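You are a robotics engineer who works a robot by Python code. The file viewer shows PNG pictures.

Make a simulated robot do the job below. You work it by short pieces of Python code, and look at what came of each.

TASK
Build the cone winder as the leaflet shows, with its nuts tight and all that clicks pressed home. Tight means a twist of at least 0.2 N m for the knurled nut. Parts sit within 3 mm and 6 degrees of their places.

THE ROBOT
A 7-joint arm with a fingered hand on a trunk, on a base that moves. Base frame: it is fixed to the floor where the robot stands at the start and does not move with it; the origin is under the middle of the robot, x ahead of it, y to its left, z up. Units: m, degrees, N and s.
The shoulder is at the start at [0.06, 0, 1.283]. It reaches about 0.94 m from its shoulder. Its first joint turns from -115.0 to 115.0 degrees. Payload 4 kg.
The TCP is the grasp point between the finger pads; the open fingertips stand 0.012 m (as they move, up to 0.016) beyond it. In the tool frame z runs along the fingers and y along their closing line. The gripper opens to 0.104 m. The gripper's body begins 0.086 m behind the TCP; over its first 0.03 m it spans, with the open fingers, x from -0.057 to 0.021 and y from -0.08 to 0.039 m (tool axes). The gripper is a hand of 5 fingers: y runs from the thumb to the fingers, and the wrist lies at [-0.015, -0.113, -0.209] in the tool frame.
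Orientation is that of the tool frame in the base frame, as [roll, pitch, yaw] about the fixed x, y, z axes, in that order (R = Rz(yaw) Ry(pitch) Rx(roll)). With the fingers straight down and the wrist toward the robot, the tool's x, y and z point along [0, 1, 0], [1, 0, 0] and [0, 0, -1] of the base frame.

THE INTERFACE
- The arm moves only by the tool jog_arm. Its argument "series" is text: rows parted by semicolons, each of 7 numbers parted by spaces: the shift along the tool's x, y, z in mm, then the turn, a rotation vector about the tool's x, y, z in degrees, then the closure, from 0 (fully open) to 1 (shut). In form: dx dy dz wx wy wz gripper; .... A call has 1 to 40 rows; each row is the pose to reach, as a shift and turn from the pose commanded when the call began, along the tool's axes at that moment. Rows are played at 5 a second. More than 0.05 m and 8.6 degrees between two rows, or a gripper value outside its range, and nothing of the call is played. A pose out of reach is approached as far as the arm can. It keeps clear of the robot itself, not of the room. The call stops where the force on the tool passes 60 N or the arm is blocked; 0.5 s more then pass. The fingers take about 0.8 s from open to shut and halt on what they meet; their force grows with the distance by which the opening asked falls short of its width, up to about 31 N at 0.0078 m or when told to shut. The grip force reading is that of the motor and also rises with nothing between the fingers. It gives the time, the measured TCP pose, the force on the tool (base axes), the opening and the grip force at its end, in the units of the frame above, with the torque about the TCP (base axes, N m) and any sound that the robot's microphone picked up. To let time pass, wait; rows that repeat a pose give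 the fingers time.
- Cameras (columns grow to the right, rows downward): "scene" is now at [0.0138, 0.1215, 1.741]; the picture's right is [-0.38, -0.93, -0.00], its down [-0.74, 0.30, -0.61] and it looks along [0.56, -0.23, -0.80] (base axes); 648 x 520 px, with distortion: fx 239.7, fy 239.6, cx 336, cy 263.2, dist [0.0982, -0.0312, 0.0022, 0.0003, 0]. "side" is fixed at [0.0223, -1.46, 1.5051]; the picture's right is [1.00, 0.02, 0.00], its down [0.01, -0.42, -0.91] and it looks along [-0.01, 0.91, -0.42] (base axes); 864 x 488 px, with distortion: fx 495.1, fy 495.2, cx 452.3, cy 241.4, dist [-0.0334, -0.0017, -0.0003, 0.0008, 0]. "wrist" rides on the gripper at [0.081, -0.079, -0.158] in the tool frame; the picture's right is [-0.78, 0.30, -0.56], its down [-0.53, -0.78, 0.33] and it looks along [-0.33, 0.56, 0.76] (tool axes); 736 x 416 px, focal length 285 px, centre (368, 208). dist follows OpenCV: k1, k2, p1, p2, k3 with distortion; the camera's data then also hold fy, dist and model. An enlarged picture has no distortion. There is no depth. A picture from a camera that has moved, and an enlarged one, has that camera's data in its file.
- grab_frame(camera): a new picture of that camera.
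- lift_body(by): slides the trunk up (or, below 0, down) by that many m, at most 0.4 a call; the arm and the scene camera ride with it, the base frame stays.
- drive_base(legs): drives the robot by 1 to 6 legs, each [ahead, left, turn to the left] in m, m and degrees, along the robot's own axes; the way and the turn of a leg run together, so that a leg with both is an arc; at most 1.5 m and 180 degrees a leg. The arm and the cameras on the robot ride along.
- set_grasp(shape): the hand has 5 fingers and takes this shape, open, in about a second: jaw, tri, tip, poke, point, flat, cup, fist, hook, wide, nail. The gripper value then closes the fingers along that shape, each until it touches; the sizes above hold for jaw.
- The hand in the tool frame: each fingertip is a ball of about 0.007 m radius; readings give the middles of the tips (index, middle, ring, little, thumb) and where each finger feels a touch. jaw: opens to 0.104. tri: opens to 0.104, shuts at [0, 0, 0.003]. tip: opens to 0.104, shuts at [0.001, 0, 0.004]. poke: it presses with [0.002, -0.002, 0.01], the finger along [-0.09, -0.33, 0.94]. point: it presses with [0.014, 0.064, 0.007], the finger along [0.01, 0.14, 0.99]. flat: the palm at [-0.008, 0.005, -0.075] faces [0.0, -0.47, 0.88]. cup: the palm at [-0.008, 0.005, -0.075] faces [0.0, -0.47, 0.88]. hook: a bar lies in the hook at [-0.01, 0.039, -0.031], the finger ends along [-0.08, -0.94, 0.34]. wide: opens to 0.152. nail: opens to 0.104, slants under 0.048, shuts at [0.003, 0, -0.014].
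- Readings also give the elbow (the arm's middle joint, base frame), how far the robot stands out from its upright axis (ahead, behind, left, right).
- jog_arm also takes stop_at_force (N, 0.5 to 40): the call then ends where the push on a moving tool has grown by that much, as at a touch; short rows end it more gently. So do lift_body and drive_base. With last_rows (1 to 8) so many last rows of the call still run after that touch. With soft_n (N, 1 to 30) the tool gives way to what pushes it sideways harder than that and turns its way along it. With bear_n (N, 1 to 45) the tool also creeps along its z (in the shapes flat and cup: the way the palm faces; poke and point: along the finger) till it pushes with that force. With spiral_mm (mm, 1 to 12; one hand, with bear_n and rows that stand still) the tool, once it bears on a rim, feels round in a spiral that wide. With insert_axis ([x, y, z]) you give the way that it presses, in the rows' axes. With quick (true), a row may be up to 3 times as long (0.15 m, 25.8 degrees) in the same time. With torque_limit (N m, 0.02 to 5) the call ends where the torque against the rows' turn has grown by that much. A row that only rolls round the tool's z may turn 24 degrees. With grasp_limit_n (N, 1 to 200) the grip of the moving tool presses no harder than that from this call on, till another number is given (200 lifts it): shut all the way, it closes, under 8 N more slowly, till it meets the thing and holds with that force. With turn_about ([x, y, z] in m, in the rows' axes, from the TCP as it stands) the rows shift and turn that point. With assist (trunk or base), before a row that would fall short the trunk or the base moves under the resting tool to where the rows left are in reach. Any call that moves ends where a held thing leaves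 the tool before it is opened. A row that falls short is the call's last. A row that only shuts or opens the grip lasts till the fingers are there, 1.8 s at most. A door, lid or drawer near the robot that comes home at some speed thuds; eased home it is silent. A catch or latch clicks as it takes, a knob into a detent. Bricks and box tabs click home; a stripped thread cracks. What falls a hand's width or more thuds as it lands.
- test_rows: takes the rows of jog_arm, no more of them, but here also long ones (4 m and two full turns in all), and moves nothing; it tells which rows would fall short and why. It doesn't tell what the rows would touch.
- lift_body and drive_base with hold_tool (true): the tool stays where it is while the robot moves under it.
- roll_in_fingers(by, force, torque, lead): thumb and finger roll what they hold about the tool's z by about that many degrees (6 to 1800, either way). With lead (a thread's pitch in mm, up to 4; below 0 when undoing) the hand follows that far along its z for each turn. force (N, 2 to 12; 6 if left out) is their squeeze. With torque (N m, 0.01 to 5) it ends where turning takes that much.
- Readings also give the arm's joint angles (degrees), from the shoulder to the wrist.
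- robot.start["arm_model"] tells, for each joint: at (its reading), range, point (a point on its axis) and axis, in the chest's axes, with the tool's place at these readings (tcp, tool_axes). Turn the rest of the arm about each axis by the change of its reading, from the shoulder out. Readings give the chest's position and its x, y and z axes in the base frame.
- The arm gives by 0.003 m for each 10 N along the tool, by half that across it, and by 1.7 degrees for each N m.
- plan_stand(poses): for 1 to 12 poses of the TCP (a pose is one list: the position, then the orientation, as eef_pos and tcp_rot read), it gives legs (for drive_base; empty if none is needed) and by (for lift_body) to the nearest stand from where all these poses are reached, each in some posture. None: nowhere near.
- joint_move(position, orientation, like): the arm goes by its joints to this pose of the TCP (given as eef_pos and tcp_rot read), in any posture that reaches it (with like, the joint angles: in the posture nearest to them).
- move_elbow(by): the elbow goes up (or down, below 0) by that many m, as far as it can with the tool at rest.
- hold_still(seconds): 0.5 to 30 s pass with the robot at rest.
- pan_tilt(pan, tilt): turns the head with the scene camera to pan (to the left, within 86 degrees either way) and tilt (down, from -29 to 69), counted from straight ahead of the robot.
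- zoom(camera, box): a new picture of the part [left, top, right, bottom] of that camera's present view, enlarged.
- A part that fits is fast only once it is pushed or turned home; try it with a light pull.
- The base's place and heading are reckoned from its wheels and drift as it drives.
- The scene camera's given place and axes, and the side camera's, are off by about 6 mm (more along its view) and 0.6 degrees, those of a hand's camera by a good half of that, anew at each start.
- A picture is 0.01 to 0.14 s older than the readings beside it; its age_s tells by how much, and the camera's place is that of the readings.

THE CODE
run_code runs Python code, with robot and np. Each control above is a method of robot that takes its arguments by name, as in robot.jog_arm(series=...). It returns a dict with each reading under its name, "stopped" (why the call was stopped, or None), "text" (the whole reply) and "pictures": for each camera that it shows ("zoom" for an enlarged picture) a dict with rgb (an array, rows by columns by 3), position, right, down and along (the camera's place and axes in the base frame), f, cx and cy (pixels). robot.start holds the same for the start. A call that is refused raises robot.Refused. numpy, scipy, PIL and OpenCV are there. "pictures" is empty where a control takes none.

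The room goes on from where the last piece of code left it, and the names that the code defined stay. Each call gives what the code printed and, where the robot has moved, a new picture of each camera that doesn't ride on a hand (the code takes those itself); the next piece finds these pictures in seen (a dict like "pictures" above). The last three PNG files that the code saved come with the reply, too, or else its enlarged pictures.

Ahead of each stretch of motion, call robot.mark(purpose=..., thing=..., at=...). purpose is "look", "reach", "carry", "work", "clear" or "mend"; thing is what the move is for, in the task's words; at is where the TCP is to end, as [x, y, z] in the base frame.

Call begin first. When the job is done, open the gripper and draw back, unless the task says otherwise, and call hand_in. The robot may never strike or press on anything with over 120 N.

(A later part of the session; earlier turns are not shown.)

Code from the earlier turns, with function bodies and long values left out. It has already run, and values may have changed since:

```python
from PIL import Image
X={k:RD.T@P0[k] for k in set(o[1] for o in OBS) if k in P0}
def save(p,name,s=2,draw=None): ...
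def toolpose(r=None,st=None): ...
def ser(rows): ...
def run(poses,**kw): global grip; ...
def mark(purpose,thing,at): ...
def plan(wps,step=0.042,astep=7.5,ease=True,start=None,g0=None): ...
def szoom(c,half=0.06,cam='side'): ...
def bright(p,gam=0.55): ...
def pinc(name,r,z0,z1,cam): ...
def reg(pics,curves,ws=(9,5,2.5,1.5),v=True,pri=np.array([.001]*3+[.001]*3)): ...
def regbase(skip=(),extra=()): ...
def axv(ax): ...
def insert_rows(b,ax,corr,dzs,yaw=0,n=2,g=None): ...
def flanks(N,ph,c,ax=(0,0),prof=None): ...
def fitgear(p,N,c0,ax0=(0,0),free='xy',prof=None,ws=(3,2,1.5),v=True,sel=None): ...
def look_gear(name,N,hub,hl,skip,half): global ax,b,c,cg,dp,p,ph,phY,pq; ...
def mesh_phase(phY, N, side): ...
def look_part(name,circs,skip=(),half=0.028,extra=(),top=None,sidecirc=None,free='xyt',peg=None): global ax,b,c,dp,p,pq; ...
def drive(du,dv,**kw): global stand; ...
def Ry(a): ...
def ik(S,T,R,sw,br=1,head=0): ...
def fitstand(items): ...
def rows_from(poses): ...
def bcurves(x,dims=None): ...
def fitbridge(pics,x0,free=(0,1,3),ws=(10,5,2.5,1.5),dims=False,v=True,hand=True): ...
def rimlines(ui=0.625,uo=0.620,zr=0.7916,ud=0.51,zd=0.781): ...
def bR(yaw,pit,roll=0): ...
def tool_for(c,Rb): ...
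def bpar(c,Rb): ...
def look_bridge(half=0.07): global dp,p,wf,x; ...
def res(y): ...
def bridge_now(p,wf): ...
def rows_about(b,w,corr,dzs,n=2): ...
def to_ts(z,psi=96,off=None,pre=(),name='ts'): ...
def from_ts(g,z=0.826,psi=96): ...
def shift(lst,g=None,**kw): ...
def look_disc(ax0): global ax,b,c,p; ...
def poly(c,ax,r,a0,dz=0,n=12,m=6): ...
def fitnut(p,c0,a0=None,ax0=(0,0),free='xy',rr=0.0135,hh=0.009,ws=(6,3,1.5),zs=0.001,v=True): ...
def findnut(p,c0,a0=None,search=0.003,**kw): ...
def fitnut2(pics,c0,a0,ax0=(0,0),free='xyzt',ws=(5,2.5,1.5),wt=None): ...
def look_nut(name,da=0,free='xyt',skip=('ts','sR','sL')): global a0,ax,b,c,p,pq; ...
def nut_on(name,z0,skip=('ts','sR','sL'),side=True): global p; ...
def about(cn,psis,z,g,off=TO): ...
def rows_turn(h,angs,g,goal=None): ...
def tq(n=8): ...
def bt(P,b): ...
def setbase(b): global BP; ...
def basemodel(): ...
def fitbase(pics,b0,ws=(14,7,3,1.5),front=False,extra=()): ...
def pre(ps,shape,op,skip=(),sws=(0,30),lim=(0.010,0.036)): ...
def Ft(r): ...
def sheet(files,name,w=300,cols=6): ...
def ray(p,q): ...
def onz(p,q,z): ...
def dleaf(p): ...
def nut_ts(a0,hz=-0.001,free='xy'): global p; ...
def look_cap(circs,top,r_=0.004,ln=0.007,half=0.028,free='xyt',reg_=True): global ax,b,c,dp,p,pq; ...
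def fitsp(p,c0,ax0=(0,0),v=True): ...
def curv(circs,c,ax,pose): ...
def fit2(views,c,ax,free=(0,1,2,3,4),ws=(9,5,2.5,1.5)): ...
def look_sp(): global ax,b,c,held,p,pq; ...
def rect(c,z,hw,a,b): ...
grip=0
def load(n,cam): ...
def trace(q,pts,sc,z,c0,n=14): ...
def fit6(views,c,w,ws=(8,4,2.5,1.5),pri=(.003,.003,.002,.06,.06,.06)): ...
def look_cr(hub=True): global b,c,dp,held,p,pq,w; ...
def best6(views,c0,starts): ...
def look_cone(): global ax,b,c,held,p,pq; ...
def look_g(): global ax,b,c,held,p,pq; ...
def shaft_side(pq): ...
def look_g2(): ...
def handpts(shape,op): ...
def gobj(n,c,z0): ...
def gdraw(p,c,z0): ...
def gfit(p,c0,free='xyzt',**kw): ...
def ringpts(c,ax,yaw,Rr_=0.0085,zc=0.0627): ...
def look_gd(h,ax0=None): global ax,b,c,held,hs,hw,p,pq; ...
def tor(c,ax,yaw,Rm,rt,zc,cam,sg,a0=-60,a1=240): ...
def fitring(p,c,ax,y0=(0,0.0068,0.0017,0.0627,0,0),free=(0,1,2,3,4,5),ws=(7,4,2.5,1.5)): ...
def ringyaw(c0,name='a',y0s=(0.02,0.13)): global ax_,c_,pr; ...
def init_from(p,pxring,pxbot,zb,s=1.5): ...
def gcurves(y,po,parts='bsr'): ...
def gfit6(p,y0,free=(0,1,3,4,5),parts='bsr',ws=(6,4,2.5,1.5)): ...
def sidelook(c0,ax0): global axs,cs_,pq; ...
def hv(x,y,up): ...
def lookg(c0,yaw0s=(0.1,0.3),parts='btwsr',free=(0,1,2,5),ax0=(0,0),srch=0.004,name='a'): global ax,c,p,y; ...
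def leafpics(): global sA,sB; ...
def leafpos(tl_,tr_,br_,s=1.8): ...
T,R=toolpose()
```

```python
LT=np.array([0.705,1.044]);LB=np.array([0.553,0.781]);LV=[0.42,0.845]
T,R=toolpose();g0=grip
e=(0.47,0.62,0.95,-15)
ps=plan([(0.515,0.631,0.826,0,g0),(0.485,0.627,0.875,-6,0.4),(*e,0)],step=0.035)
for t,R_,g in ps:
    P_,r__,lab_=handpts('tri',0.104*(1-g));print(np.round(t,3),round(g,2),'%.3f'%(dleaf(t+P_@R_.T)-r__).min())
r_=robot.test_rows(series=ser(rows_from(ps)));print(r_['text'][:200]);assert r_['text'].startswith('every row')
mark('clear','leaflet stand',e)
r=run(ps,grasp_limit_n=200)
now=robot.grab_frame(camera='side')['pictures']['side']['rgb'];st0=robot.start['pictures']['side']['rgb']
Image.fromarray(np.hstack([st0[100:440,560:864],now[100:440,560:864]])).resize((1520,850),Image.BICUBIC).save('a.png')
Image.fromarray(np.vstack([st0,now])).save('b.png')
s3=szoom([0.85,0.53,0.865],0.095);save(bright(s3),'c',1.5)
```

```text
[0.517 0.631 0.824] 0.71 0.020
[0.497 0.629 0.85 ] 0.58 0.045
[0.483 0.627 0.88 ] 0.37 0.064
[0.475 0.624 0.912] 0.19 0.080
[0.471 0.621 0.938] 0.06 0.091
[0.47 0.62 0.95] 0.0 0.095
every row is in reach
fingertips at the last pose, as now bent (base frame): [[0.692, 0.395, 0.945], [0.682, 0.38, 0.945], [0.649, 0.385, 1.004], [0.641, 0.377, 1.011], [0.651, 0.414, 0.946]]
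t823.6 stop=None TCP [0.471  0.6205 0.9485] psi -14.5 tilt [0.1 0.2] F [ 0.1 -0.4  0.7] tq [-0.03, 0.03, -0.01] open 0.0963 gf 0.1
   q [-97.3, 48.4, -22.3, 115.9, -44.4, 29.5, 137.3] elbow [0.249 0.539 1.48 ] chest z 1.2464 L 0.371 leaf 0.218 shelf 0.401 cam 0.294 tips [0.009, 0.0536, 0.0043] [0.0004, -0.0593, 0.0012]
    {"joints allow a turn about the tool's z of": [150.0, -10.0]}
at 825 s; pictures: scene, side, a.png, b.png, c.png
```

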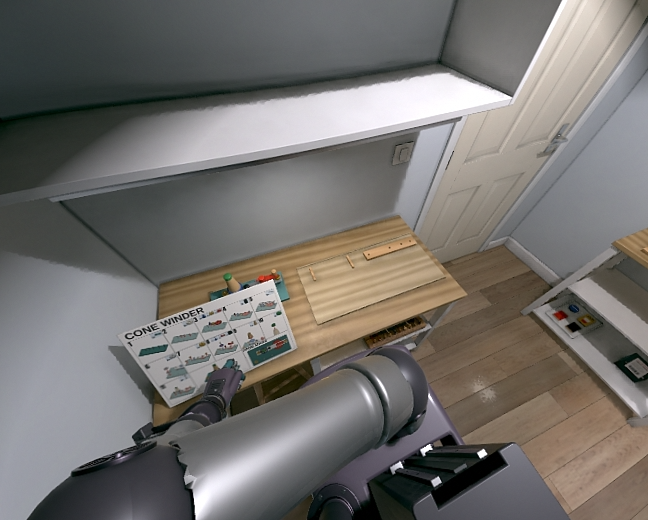

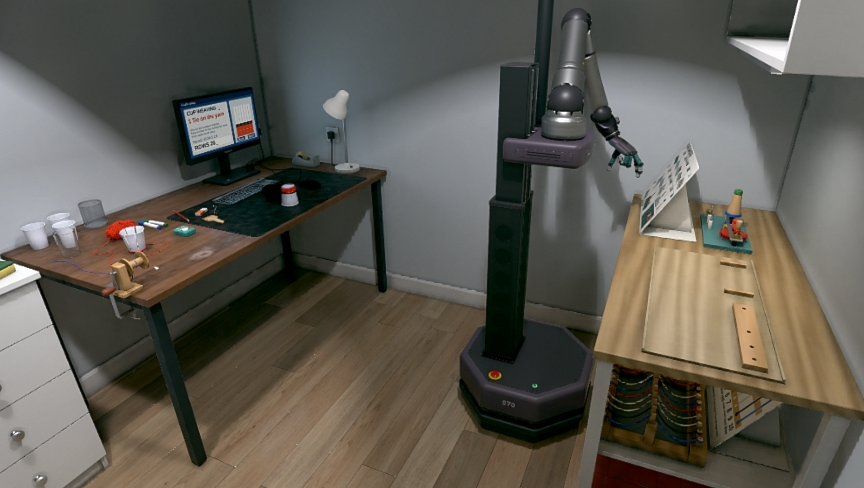

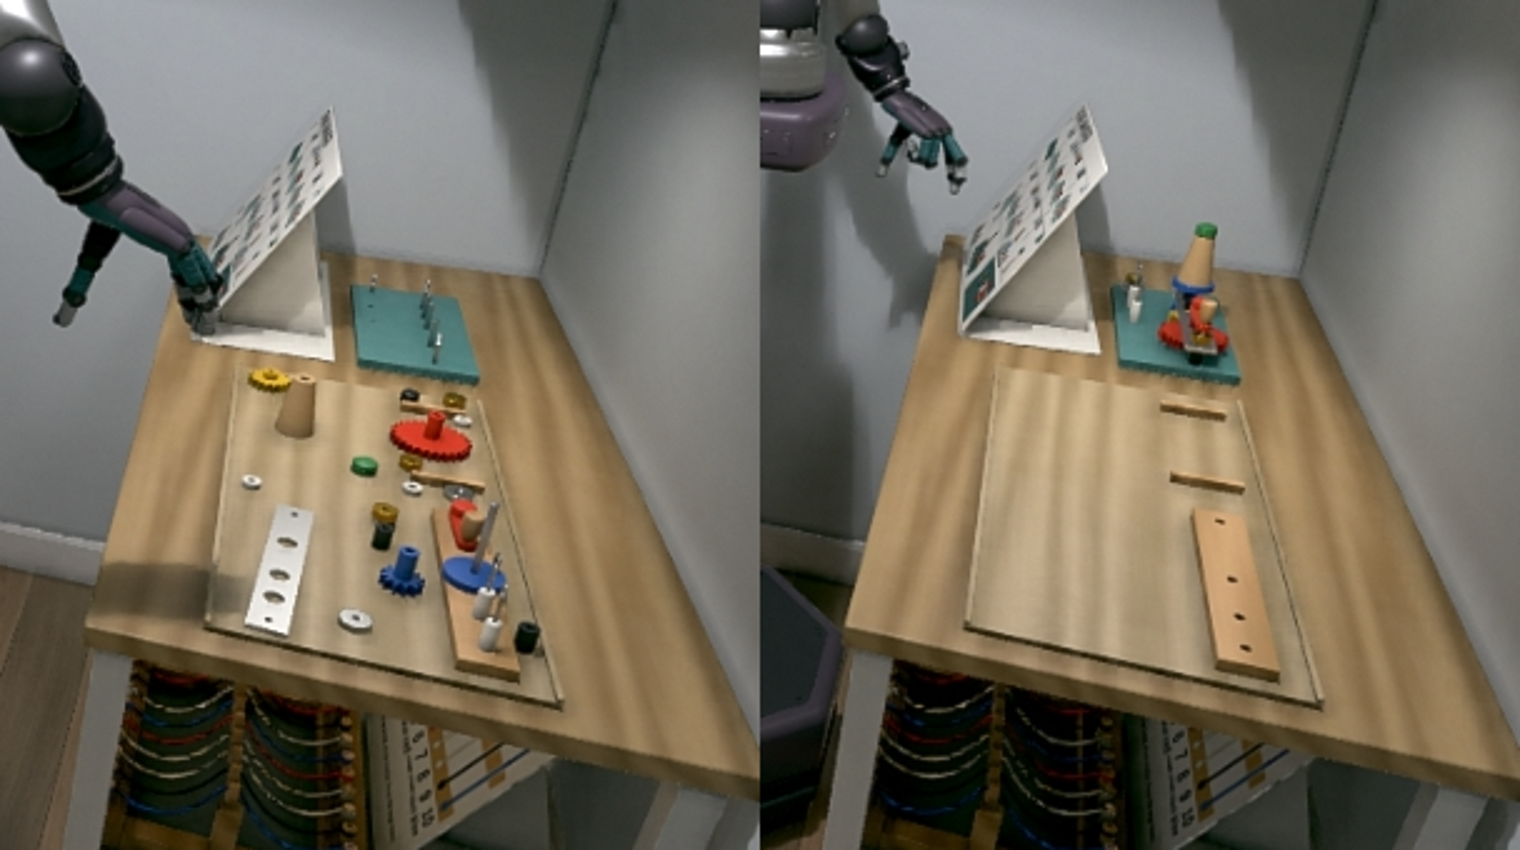

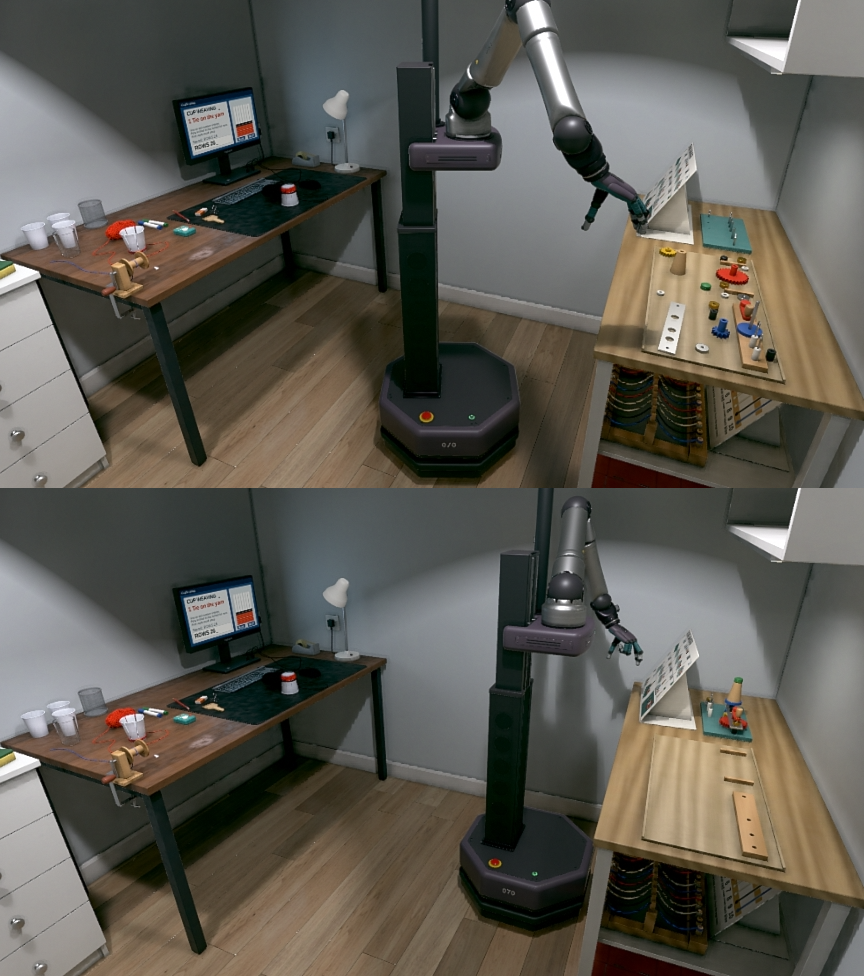

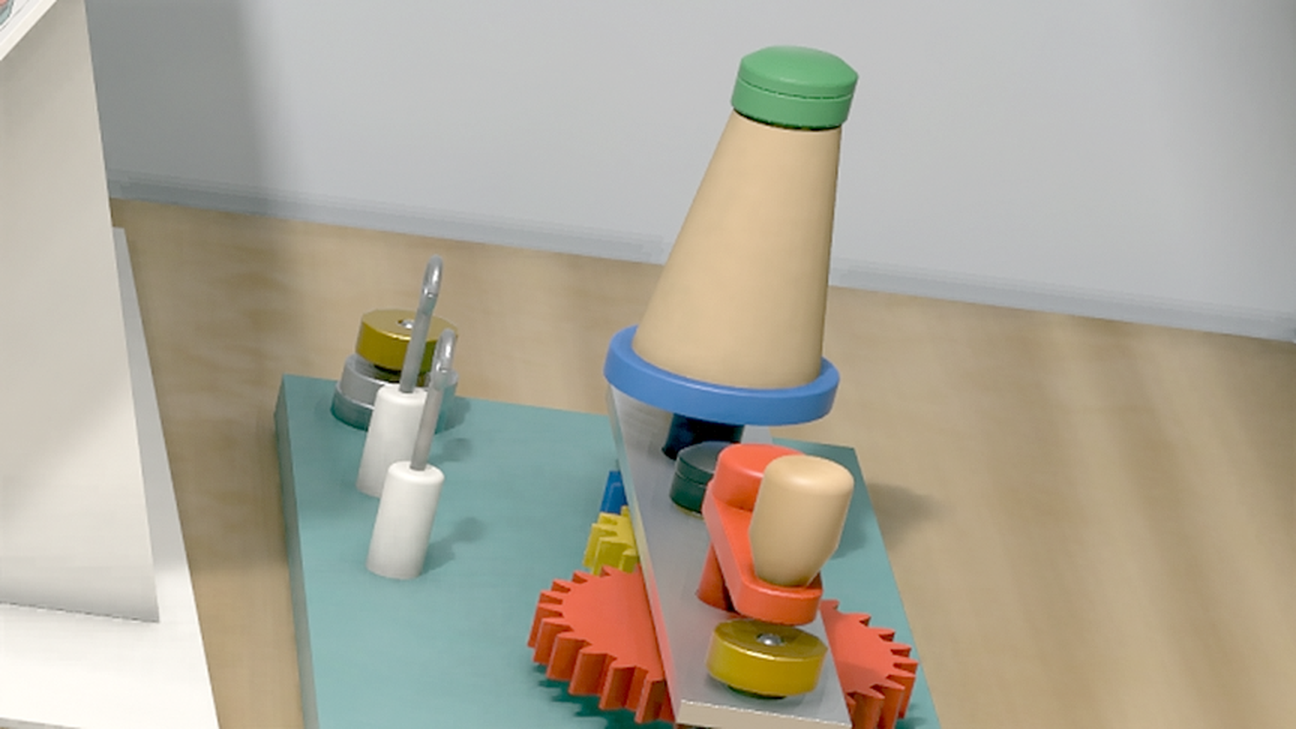

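Request:
hand_in()

```text
Handed in.
```

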